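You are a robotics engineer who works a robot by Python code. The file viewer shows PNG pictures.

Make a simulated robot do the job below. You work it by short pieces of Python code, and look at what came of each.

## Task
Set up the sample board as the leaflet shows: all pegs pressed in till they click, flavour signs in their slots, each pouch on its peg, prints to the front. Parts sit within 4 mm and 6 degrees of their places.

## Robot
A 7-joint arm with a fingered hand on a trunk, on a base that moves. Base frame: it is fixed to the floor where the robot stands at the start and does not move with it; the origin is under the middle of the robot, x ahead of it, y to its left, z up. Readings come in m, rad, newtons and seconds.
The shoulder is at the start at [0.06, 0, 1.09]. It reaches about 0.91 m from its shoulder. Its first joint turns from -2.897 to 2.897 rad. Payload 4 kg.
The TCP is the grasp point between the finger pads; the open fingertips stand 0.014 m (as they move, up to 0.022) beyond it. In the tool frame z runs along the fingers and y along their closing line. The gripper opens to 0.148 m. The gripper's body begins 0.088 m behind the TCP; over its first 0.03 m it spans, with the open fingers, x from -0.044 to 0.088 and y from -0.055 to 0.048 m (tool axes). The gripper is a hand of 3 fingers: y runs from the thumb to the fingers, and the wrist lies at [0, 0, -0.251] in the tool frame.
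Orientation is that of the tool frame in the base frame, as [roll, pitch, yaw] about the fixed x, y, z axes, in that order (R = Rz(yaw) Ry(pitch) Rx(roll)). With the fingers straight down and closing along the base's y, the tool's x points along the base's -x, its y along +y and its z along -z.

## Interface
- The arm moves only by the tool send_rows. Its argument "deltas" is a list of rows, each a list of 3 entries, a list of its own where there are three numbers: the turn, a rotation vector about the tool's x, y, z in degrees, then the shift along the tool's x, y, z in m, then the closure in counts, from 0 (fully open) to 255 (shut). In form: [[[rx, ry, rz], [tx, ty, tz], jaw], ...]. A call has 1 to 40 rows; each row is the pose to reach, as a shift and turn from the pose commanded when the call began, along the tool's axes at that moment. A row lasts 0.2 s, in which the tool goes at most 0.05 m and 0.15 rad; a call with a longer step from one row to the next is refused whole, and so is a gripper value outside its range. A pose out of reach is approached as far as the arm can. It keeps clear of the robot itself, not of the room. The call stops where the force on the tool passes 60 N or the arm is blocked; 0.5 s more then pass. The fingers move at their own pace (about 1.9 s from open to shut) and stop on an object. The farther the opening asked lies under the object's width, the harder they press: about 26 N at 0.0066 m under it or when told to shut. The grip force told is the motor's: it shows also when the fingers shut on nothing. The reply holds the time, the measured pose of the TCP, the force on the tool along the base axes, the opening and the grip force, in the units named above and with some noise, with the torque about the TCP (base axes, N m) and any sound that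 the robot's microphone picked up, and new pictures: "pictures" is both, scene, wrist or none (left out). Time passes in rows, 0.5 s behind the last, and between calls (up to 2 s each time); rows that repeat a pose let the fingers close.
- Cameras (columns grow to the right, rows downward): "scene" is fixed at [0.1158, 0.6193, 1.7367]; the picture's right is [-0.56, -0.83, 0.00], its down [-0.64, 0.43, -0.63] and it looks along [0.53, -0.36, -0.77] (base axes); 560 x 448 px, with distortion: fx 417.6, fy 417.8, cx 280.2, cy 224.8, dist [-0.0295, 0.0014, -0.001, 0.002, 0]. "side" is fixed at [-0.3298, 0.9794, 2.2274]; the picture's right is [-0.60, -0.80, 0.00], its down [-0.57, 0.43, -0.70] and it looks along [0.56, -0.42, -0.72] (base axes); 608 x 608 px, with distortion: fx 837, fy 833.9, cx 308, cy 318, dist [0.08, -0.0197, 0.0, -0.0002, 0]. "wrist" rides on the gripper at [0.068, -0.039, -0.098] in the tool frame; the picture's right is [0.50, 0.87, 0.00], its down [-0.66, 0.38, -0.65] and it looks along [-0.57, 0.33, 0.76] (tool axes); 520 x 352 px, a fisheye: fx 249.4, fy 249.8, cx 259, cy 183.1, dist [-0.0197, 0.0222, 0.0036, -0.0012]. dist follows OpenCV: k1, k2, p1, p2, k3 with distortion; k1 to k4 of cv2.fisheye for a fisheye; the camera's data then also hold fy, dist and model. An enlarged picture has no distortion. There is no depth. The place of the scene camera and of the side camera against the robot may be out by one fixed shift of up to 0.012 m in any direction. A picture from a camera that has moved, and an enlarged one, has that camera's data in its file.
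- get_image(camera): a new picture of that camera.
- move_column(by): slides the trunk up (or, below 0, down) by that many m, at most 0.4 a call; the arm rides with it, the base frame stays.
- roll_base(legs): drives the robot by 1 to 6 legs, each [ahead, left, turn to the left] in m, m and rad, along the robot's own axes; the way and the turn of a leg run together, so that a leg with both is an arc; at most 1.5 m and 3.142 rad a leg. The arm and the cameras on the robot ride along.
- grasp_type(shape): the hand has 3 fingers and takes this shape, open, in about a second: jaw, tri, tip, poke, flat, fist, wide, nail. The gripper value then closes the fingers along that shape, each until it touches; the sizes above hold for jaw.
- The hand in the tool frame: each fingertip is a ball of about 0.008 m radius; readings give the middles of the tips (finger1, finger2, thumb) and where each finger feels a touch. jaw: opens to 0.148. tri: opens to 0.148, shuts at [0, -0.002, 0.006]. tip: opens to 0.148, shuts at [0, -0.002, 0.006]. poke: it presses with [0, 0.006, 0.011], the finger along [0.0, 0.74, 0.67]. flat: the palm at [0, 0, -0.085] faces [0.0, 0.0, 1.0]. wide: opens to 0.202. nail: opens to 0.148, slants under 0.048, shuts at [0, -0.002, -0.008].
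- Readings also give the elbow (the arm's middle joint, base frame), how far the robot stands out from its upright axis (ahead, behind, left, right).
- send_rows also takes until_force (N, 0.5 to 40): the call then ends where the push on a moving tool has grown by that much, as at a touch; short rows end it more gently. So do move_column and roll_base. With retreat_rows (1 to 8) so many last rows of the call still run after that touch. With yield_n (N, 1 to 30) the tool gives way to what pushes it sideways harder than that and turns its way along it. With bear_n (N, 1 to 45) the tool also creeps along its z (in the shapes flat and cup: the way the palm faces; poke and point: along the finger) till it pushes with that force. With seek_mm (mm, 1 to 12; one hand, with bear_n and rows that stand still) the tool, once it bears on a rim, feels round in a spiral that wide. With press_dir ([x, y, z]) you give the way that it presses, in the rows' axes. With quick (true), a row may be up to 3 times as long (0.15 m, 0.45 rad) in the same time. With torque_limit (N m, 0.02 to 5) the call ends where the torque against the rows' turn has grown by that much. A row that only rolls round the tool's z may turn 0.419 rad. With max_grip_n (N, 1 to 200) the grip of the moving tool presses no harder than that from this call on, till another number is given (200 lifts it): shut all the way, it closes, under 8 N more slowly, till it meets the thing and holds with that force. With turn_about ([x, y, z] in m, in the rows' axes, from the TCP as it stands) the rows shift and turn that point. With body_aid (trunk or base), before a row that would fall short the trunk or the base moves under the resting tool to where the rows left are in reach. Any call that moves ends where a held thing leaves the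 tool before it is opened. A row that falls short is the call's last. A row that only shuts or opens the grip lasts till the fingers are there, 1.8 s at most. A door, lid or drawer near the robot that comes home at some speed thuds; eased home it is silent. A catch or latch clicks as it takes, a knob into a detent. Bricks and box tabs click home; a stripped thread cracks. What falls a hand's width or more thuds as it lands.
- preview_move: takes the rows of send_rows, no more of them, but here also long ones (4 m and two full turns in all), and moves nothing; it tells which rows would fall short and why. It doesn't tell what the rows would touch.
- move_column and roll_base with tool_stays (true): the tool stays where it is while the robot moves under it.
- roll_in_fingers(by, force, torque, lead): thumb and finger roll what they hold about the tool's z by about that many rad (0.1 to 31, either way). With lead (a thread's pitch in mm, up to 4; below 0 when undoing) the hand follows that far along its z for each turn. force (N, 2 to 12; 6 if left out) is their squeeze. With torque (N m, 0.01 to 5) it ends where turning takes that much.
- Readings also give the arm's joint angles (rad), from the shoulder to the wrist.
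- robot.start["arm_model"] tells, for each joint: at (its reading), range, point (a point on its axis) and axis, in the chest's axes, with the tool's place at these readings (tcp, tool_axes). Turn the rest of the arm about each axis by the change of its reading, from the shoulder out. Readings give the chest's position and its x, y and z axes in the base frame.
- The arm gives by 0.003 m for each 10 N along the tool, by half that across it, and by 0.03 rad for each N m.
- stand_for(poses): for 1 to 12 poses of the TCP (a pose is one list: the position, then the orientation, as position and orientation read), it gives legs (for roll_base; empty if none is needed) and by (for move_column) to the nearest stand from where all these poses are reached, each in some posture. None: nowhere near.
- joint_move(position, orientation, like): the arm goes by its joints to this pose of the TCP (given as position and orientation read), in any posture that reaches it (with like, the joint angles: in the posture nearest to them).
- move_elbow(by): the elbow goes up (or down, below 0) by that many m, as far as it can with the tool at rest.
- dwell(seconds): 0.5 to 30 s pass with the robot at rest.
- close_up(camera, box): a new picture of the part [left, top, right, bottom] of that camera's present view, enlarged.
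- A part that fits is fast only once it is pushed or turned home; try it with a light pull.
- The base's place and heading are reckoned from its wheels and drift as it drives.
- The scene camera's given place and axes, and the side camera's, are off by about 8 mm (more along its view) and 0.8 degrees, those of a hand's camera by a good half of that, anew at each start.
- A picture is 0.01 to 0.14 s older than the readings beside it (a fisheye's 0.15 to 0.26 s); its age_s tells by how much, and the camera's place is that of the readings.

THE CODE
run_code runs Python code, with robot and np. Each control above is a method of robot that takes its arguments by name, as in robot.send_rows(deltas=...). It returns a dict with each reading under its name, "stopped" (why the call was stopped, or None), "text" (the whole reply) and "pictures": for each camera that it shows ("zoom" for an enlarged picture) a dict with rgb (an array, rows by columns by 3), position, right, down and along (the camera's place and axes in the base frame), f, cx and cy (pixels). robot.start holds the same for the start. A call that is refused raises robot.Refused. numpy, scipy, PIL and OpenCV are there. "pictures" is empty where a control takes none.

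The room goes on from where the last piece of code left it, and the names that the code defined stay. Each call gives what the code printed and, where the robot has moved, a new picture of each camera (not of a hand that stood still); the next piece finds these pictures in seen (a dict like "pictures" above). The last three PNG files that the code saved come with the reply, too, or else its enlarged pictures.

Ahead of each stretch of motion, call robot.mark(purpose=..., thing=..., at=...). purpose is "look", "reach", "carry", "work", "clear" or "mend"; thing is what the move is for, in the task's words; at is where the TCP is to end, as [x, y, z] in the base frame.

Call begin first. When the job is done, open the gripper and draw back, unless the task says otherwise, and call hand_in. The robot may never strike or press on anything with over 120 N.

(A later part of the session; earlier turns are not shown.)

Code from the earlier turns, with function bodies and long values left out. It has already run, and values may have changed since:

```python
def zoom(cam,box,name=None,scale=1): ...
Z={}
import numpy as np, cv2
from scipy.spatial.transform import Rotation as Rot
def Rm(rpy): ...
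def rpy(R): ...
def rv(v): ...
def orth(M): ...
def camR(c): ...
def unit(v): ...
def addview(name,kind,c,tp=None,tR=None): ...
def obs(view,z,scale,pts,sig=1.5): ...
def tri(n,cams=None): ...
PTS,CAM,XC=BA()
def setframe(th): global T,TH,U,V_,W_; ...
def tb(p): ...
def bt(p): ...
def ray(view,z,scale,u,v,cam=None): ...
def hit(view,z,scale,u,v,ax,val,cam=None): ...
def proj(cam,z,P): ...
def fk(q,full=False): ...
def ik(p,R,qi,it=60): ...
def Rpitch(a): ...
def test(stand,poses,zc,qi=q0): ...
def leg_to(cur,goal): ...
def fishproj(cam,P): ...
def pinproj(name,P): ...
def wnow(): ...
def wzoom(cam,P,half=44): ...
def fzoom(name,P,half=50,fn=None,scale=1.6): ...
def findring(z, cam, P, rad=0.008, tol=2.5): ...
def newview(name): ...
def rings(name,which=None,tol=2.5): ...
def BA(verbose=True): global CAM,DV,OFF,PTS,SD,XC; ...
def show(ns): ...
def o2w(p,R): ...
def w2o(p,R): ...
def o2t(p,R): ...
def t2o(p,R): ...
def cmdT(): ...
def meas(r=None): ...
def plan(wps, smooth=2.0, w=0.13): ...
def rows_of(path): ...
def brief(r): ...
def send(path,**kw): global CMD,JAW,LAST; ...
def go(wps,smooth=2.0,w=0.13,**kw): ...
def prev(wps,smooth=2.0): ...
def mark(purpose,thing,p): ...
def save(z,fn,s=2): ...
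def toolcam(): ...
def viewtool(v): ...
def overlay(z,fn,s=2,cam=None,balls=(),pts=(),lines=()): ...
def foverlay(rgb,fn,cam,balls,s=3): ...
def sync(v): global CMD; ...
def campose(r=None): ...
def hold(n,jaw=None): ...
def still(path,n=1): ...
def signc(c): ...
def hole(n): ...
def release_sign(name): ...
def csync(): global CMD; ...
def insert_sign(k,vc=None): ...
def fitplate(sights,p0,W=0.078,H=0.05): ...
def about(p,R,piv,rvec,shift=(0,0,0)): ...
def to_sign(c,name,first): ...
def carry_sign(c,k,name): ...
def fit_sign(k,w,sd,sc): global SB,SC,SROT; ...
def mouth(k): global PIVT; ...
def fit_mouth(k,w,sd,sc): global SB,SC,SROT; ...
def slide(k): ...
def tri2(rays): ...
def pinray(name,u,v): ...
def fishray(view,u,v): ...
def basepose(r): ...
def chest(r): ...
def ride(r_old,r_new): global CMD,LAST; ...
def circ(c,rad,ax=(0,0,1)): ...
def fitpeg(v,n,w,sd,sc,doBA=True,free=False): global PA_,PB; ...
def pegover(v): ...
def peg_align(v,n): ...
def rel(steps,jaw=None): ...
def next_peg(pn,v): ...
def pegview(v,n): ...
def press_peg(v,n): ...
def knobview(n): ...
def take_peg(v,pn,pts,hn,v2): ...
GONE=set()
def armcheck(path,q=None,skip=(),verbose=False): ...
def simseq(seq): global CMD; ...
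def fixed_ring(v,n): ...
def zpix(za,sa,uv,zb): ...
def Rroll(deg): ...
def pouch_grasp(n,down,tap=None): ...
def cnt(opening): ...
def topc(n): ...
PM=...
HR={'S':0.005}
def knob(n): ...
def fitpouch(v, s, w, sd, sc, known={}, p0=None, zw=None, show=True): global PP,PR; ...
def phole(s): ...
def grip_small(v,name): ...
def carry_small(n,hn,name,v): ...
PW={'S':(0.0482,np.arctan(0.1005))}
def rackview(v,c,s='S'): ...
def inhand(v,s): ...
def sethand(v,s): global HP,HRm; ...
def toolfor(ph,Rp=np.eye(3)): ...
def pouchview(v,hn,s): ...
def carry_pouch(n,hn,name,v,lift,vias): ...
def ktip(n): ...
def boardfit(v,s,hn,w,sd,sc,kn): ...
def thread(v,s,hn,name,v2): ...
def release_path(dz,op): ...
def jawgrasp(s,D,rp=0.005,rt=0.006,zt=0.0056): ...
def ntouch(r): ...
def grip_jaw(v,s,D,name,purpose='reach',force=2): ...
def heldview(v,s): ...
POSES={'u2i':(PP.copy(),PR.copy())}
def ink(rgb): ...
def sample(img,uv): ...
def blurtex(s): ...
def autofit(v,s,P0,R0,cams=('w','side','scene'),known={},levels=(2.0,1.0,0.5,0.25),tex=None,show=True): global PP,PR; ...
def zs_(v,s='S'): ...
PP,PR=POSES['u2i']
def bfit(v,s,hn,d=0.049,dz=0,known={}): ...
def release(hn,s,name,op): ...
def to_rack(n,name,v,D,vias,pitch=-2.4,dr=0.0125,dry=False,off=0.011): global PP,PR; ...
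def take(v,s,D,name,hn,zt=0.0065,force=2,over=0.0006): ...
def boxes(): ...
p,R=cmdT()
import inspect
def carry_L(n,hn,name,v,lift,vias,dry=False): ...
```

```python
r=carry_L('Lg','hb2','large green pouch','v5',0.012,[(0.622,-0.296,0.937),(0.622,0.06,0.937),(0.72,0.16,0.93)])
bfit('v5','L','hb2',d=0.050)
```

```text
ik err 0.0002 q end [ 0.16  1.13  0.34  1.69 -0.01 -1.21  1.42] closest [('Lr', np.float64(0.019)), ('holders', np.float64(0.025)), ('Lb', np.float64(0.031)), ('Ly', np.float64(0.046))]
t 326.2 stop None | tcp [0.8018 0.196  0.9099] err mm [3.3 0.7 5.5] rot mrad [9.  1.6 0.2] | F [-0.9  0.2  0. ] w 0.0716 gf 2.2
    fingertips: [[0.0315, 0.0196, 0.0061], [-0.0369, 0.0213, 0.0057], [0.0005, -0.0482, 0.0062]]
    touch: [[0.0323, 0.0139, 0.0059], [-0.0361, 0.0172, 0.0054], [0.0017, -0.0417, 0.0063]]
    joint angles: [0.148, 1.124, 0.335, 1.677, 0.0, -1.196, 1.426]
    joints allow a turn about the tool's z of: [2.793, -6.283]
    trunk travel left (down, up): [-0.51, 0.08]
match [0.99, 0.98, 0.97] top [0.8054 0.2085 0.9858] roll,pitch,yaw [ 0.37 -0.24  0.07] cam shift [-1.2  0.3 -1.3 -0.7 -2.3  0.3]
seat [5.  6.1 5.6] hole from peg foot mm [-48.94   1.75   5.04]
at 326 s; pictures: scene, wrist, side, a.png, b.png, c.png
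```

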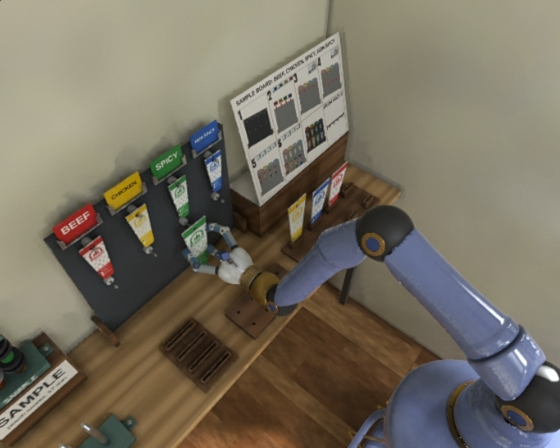

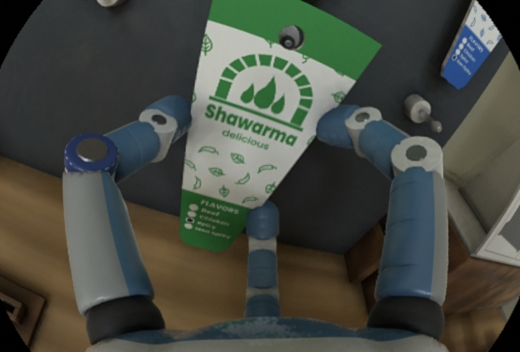

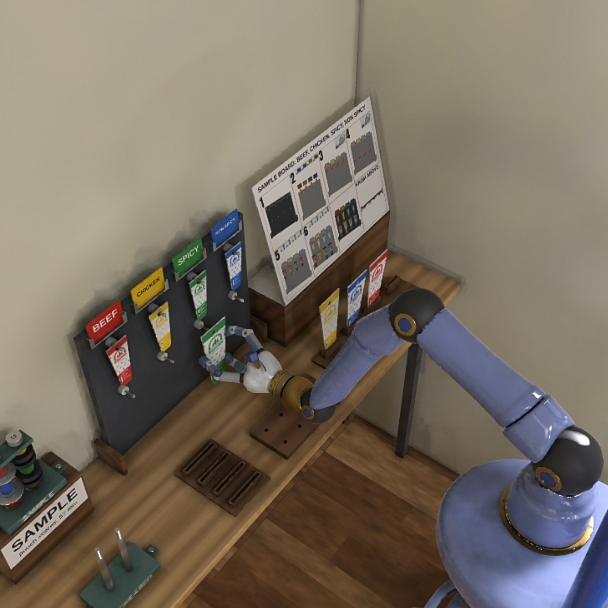

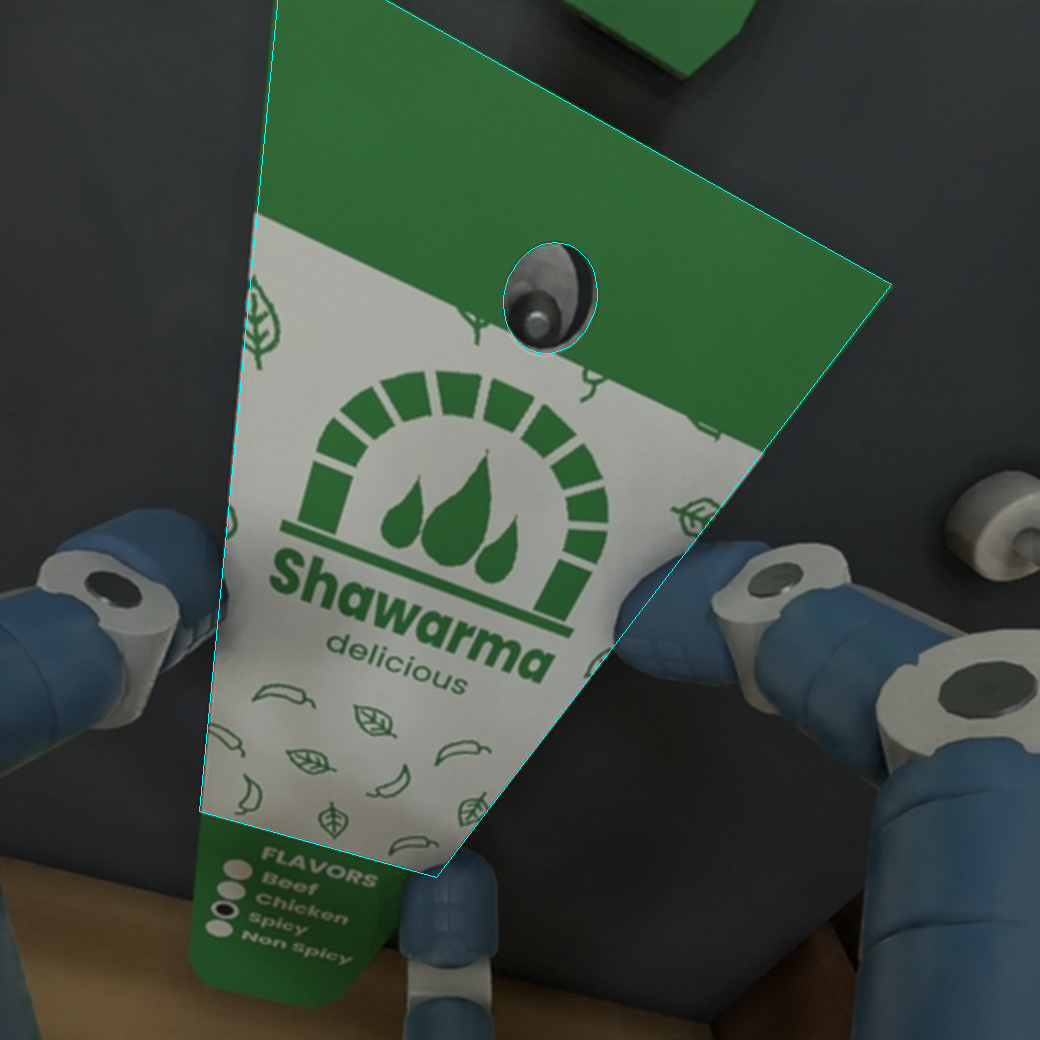

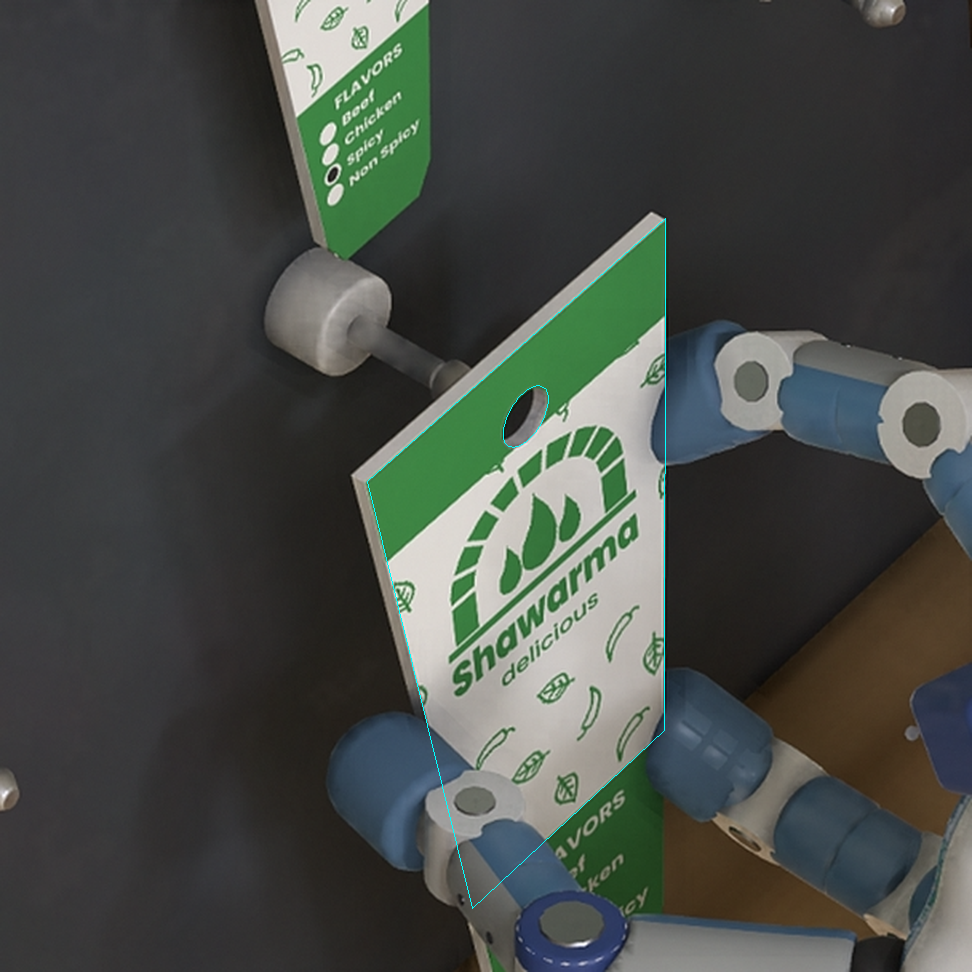

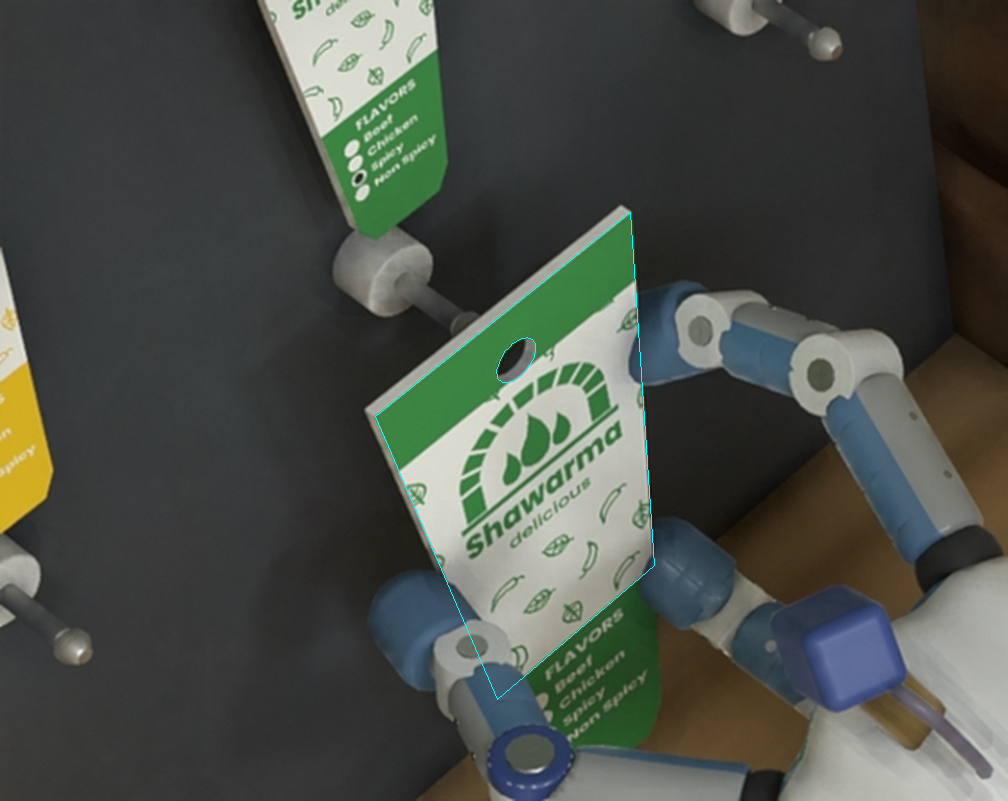

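```python
bfit('v5','L','hb2',d=0.049,dz=0.005,known=dict(thb2=(538,325)))
print(HR)
overlay(Z['v5'],'a.png',2,CAM['v5'],balls=[(bt(knob('hb2')),.0038),(bt(knob('hb3')),.0038)],lines=[circ(hole('hb3')+[-0.012,0,0],.009,[1,0,0])])
```

```text
match [0.99, 0.98, 0.97] top [0.8057 0.2083 0.9853] roll,pitch,yaw [ 0.36 -0.23  0.06] cam shift [-0.8  0.1 -1.8 -1.1 -1.9  0.4]
seat [5.  6.1 5.6] hole from peg foot mm [-48.62   1.5    4.56]
{'S': 0.0055, 'L': 0.0055}
at 326 s; pictures: b.png, c.png, a.png
```

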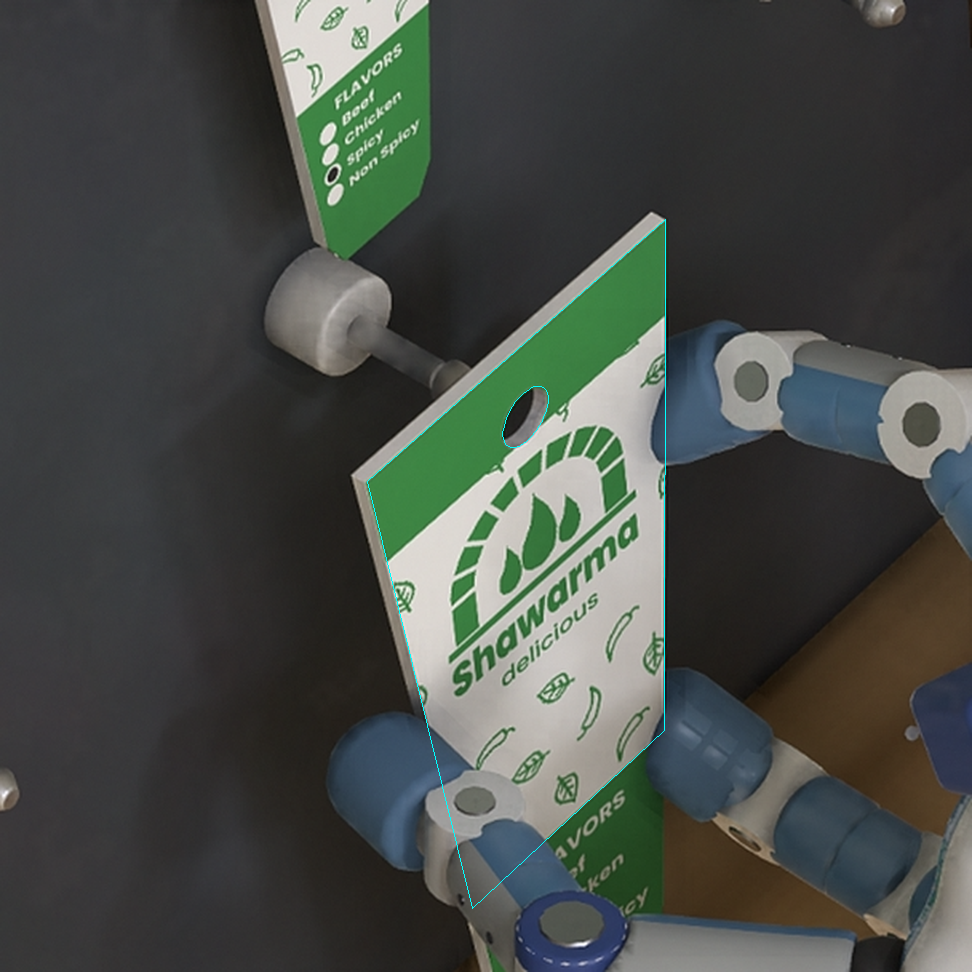

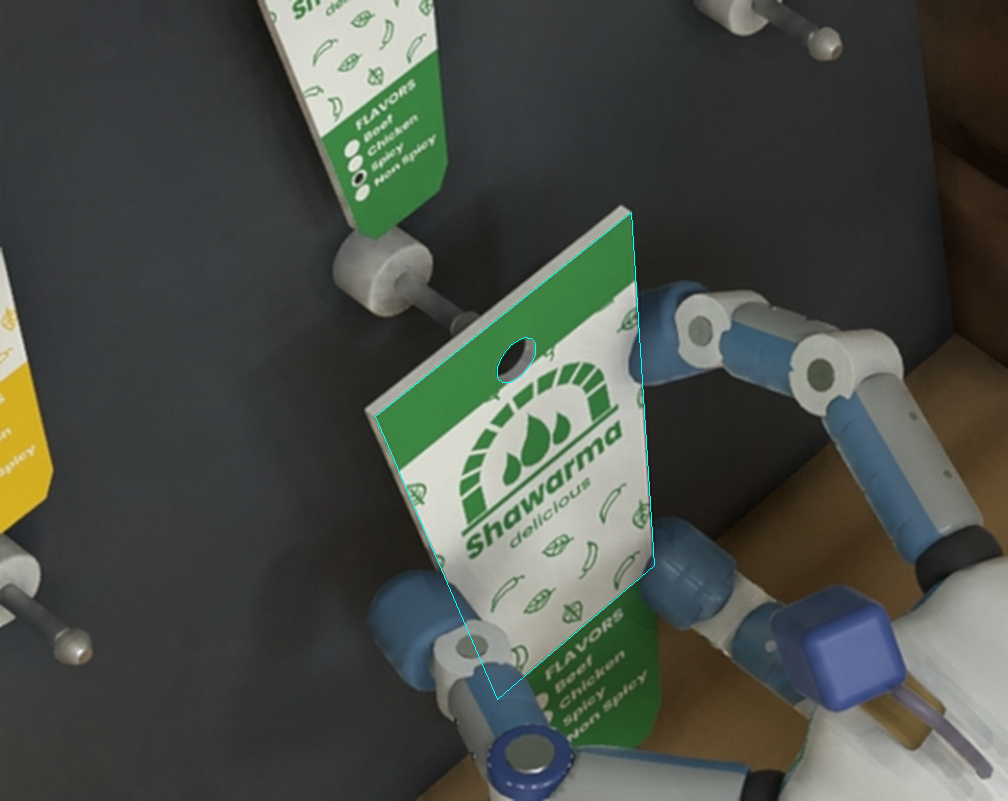

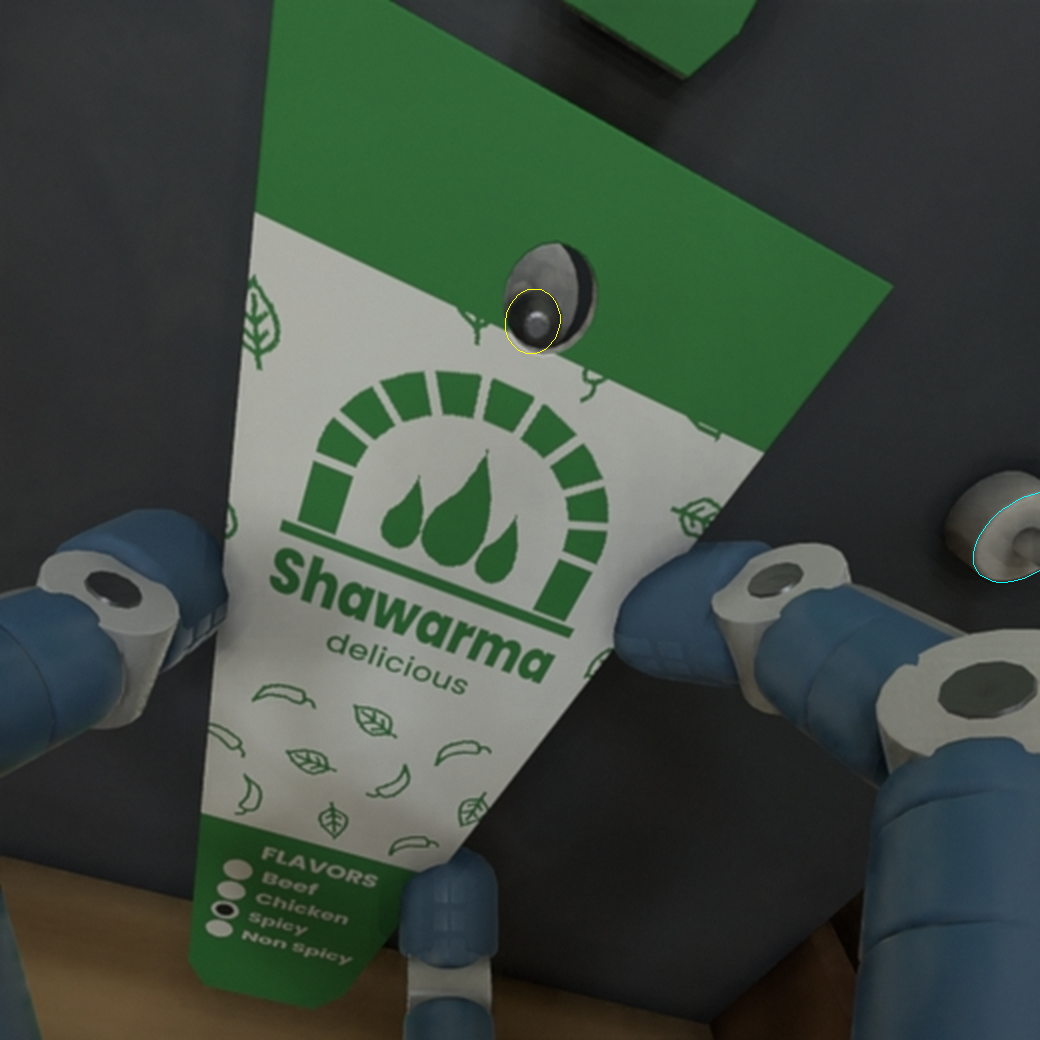

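```python
r=thread('v5','L','hb2','large green pouch','v5b')
bfit('v5b','L','hb2',d=0.021,dz=-0.002)
```

```text
sync [3.5 1.8 4.1] [ 6.2 -1.6  2. ]
t 328.8 stop None | tcp [0.8302 0.1958 0.9017] err mm [0.8 0.6 0.3] rot mrad [  1.5   5.5 -10.2] | F [-0.9 -0.2  0.4] w 0.0716 gf 2.0
    fingertips: [[0.0315, 0.0196, 0.0061], [-0.0369, 0.0213, 0.0057], [0.0005, -0.0482, 0.0062]]
    touch: [[0.0318, 0.0143, 0.0061], [-0.0359, 0.0167, 0.0055], [0.0024, -0.0418, 0.0059]]
    joint angles: [0.134, 1.176, 0.332, 1.55, 0.007, -1.119, 1.414]
    joints allow a turn about the tool's z of: [2.793, -6.283]
    trunk travel left (down, up): [-0.51, 0.08]
match [0.99, 0.97, 0.97] top [0.8334 0.2068 0.9796] roll,pitch,yaw [ 0.07  0.12 -0.47] cam shift [-0.8 -0.   0.1 -0.6 -1.7  0.4]
seat [5.  6.1 5.6] hole from peg foot mm [-21.04  -0.12  -1.17]
at 329 s; pictures: scene, wrist, side, a.png, b.png, c.png
```

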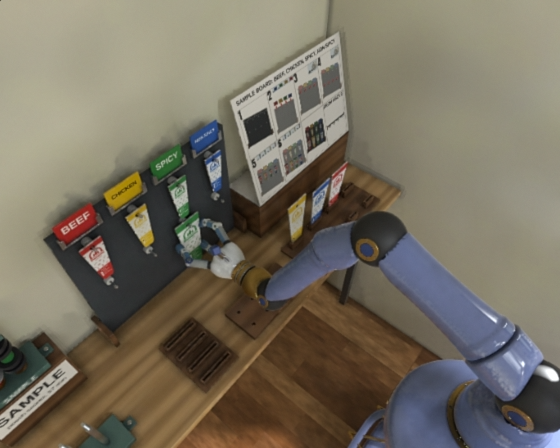

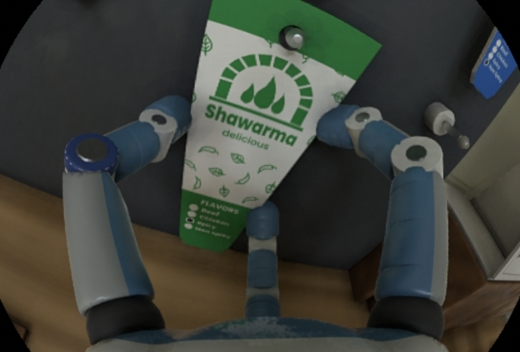

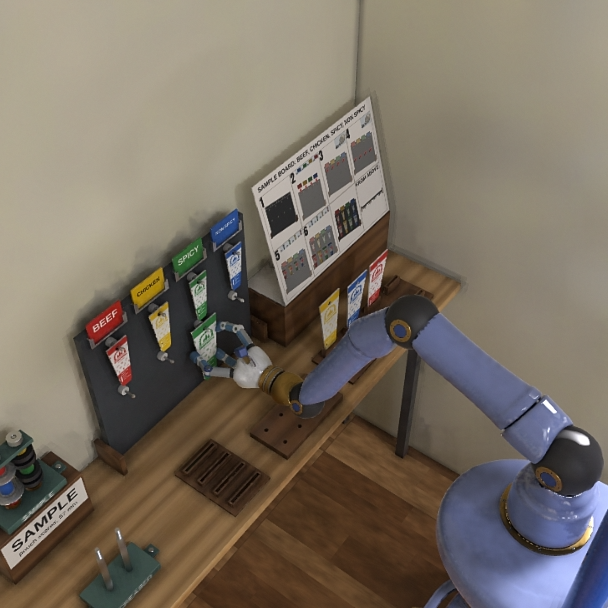

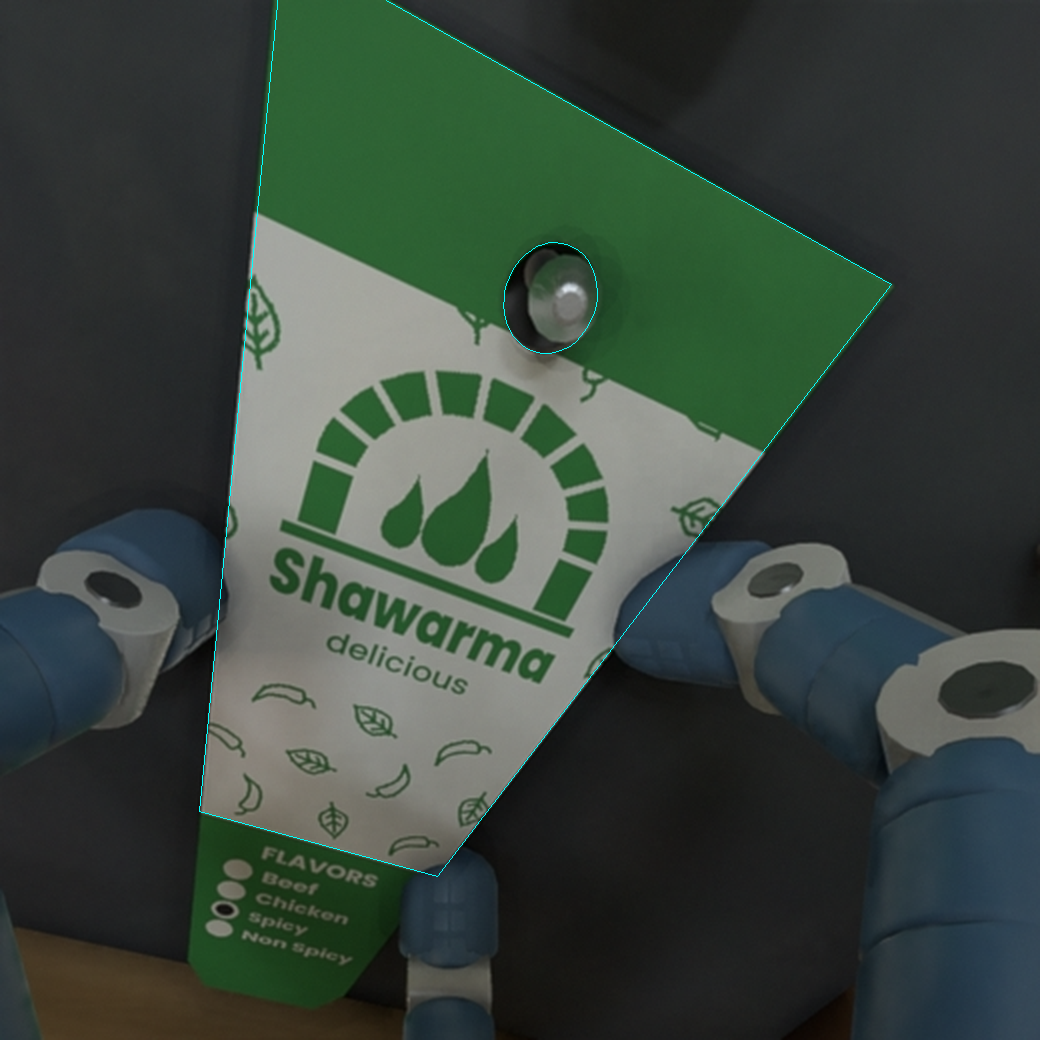

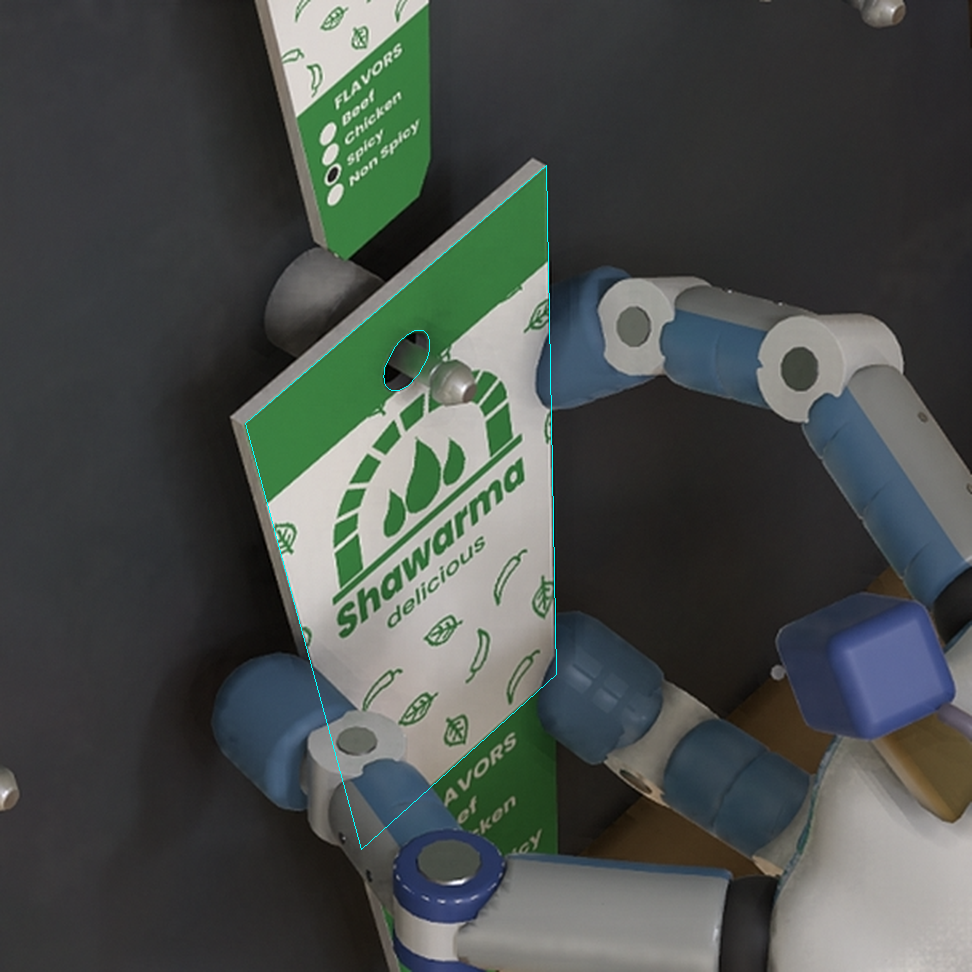

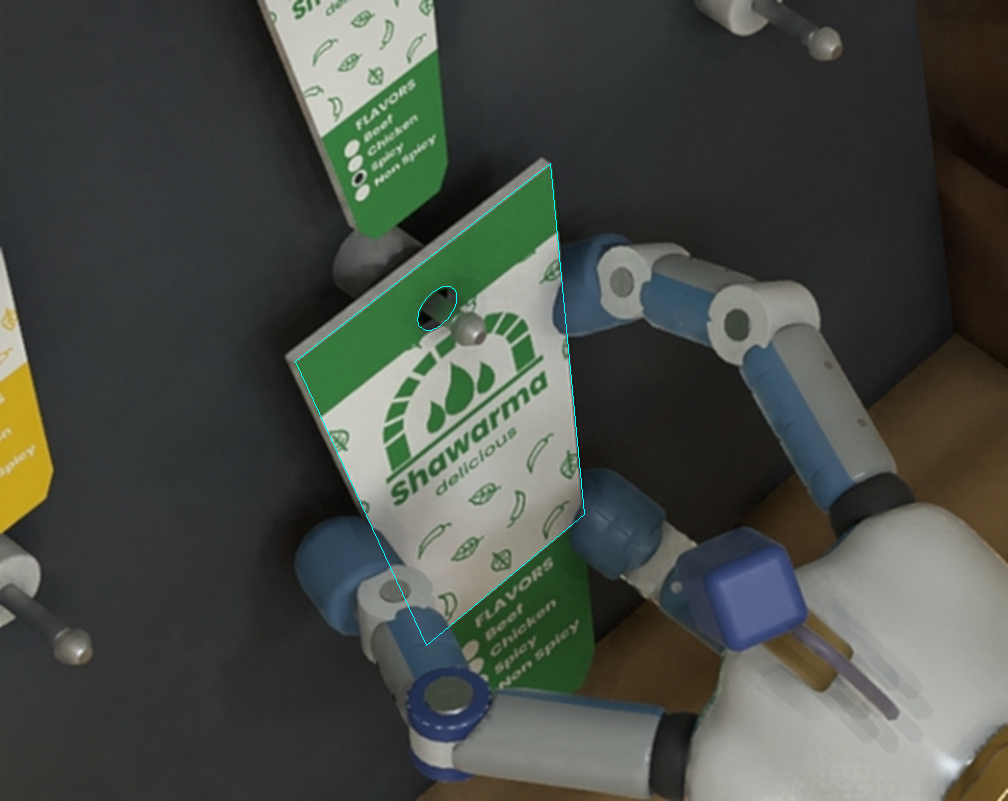

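```python
r=release('hb2','L','large green pouch',0.098)
pouchview('v5c','hb2','L'); bfit('v5c','L','hb2',d=0.021,dz=-0.003)
```

```text
settle [ 0.0378  0.1247 -1.5   ]
t 330.8 stop None | tcp [0.8301 0.1938 0.9001] err mm [ 0.7 -0.4  0.3] rot mrad [  1.4   5.8 -10.2] | F [ 0.5 -0.2  0.3] w 0.0962 gf 0.0
    fingertips: [[0.0493, 0.0278, 0.0055], [-0.0491, 0.0279, 0.0054], [0.0004, -0.0573, 0.0061]]
    joint angles: [0.136, 1.183, 0.33, 1.546, 0.003, -1.119, 1.415]
    joints allow a turn about the tool's z of: [2.793, -6.283]
    trunk travel left (down, up): [-0.51, 0.08]
match [0.99, 0.97, 0.97] top [0.8334 0.2072 0.9782] roll,pitch,yaw [-0.07 -0.11 -0.38] cam shift [-1.2 -0.6 -0.7 -0.8 -2.2  0.5]
seat [5.3 6.8 5.8] hole from peg foot mm [-20.93   0.26  -2.53]
at 331 s; pictures: scene, wrist, side, a.png, b.png, c.png
```

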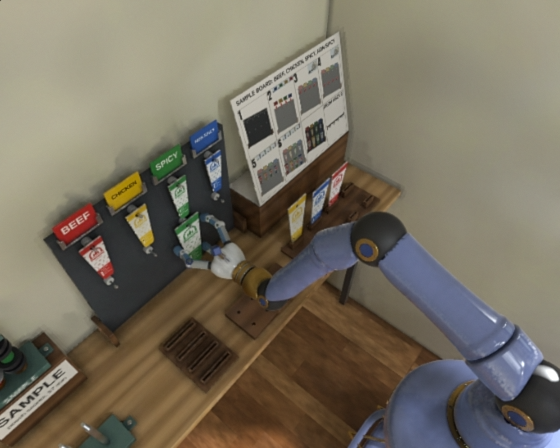

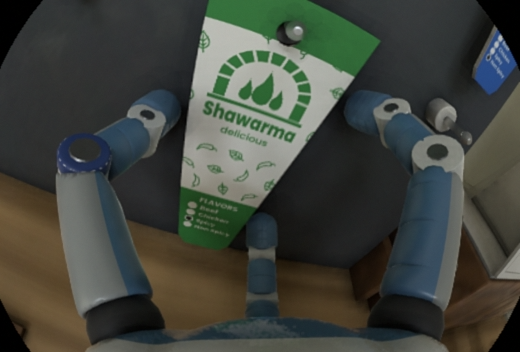

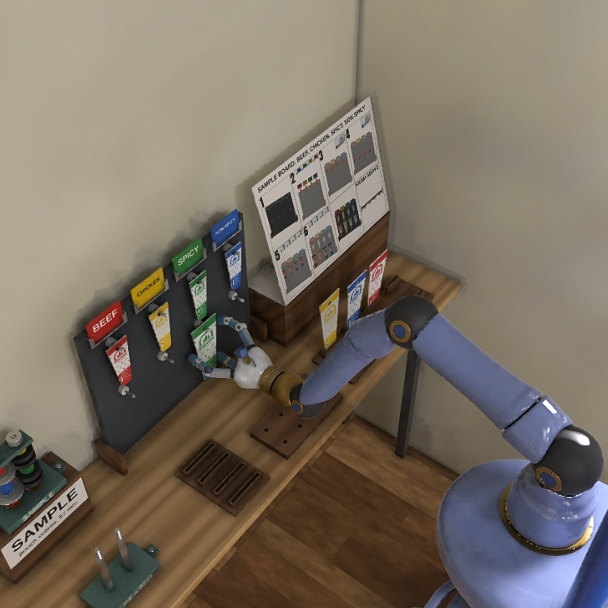

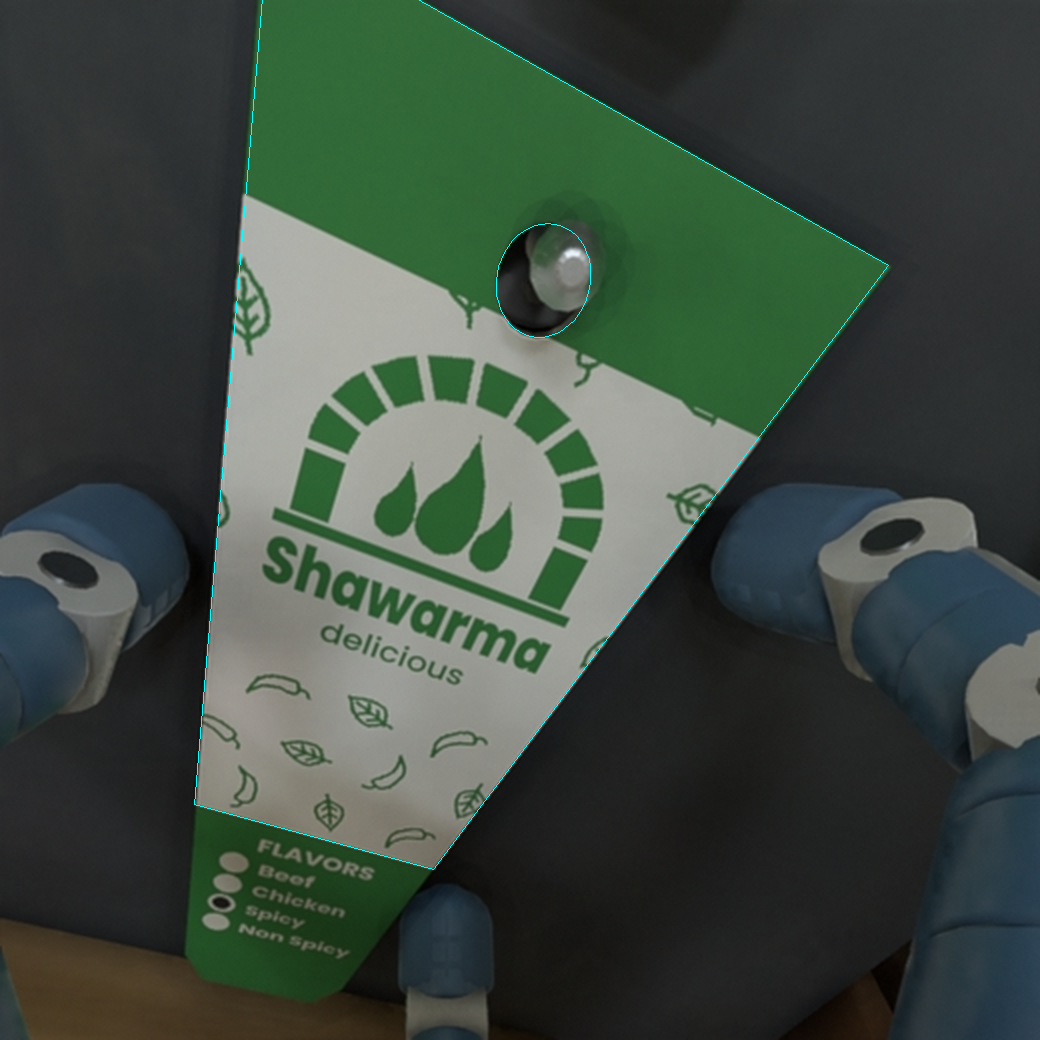

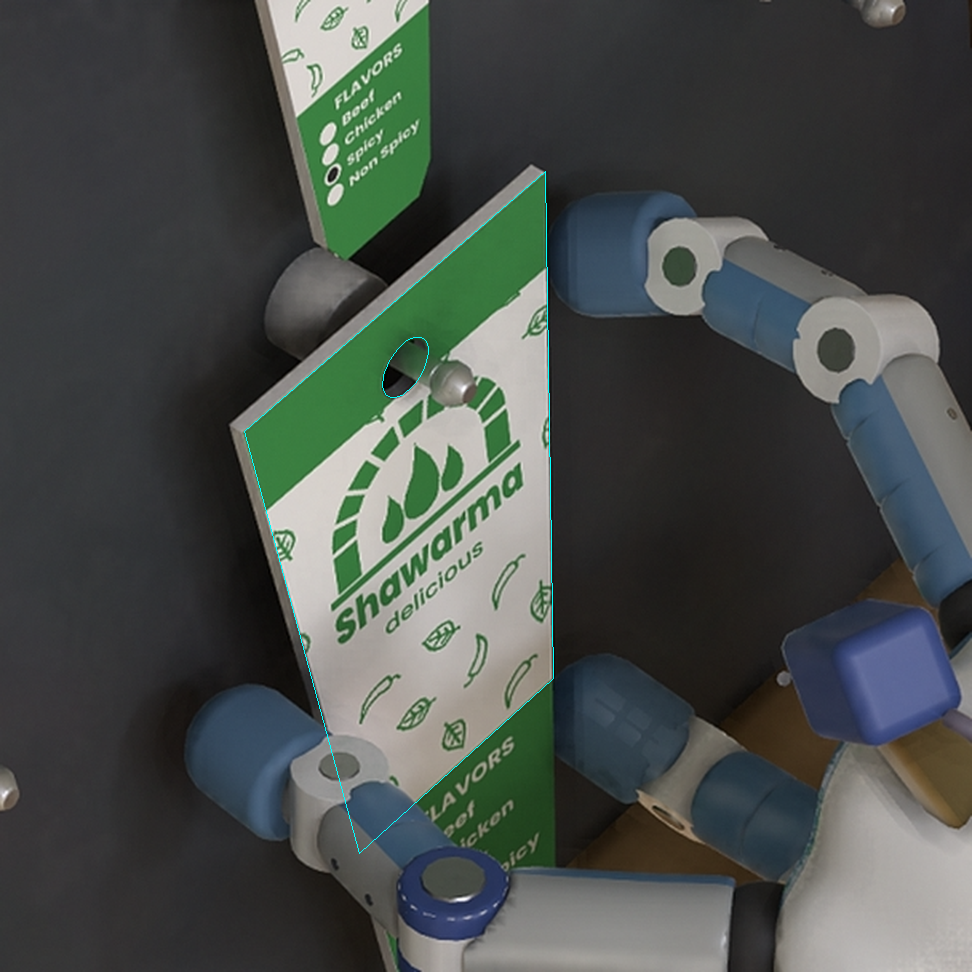

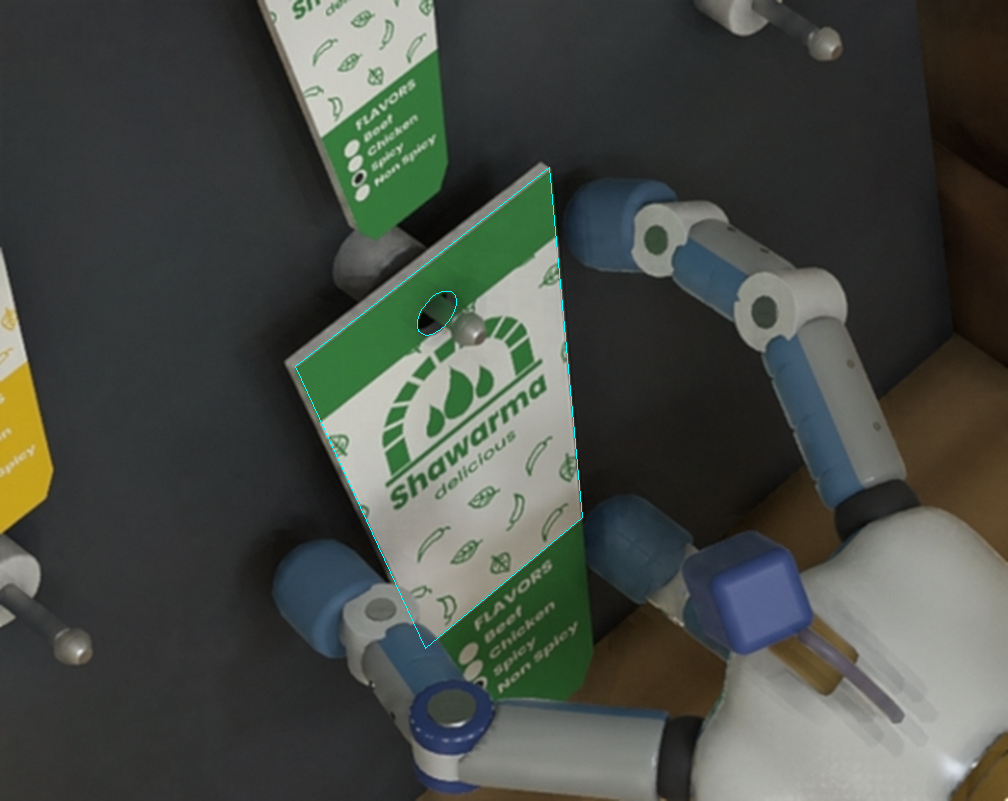

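```python
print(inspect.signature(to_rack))
import dis
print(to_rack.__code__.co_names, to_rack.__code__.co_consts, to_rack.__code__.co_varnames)
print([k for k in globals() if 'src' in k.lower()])
print(list(POSES.keys()))
for k in ('u5','u5a','u5c','u5d','u5e'):
    if k in POSES: print(k,POSES[k][0],np.degrees(Rot.from_matrix(POSES[k][1]).as_rotvec()))
to_rack('Lr','large red pouch','u6',0.072,[(0.70,0.14,0.915),(0.615,0.04,0.915),(0.605,-0.15,0.90)],dr=0.0106,off=0.02,dry=True)
```

```text
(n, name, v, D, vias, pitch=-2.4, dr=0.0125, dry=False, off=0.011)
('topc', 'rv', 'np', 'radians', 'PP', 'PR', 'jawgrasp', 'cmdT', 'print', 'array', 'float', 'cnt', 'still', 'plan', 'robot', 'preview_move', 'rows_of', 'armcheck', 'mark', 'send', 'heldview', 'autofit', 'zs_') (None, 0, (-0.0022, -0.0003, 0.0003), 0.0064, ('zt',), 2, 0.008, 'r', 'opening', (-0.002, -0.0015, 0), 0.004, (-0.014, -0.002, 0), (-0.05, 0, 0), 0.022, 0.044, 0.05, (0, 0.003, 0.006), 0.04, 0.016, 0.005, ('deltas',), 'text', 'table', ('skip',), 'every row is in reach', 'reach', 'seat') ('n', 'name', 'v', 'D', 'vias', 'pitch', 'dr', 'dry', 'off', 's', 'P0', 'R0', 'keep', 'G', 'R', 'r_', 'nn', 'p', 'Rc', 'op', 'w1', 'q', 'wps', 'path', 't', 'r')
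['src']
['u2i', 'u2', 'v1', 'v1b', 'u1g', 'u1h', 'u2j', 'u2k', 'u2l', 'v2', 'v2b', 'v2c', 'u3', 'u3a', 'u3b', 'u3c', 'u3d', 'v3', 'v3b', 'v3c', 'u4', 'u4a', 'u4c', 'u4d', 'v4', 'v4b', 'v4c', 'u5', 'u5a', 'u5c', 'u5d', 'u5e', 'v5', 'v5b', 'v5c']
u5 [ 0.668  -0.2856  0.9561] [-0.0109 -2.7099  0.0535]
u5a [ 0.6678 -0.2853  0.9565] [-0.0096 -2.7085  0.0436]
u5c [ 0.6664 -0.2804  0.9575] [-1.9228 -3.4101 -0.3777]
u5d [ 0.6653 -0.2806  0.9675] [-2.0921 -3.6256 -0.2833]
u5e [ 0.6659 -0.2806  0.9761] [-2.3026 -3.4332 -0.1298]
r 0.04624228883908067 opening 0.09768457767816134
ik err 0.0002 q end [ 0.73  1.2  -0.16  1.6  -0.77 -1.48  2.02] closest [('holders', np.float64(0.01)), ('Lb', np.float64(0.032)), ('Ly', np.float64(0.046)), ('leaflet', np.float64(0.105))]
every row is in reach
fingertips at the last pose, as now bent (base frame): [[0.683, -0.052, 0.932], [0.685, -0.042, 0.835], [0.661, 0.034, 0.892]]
at 331 s; pictures: scene, wrist, side
```

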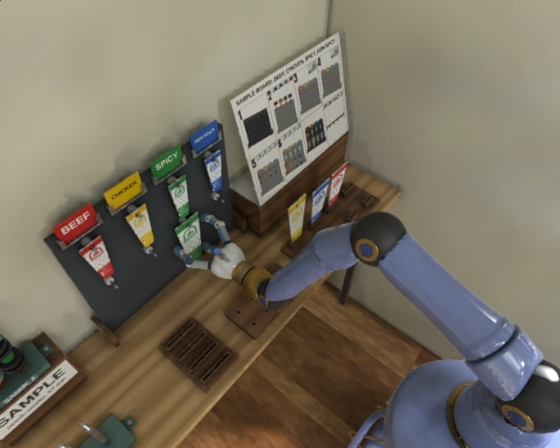

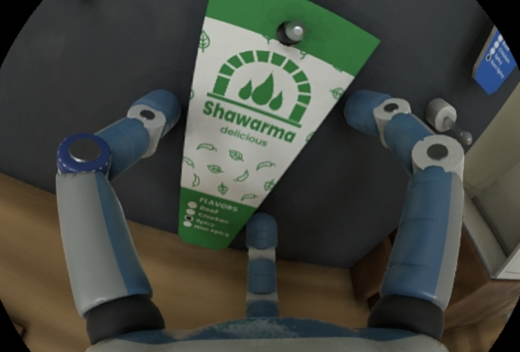

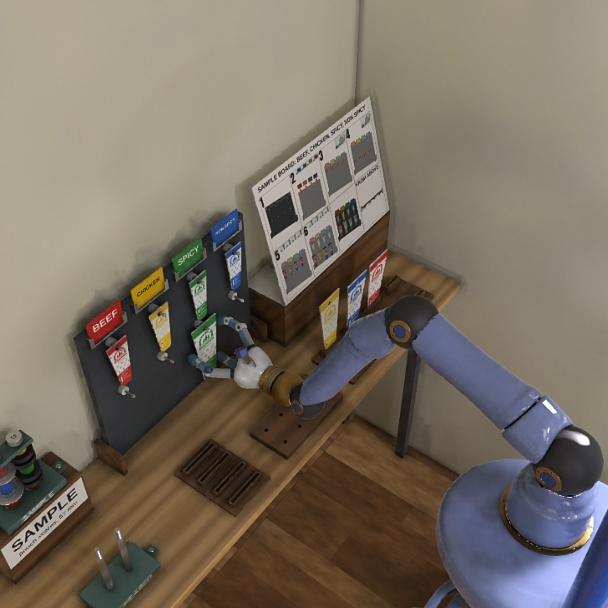

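```python
def tri2(v,ps,pc):
    A=np.zeros((3,3)); b=np.zeros(3)
    for c,sc,uv in (('side',1.6,ps),('scene',1.8,pc)):
        o,d=ray(None,Z[v+c],sc,*uv,cam=CAM[c]); M=np.eye(3)-np.outer(d,d); A+=M; b+=M@o
    return tb(np.linalg.solve(A,b))
p,R=viewtool('v5c')
for nm,ps,pc in (('knuckle',(836,349),(764,311)),('distal',(679,266),(655,240))):
    q=R.T@(tri2('v5c',ps,pc)-p); print(nm,q,np.hypot(q[0],q[1]))
print({n:np.round(topc(n),4) for n in ['Lg','Lr','Lb','Ly','Sg','Sr','Sb','Sy']})
Z['rk']=fzoom('side',bt(np.array([0.63,-0.15,0.83])),70,'b.png')
```

```text
knuckle [ 0.0624  0.0256 -0.0476] 0.06741074040607684
distal [ 0.0621  0.0247 -0.0145] 0.066849872468839
{'Lg': array([ 0.6688, -0.2838,  0.9575]), 'Lr': array([ 0.6692, -0.1976,  0.9574]), 'Lb': array([ 0.6691, -0.1118,  0.9576]), 'Ly': array([ 0.6837, -0.0257,  0.9576]), 'Sg': array([ 0.597 , -0.0257,  0.9005]), 'Sr': array([ 0.5968, -0.1115,  0.9006]), 'Sb': array([ 0.597 , -0.1978,  0.9007]), 'Sy': array([ 0.5966, -0.2838,  0.9007])}
at 331 s; pictures: b.png
```

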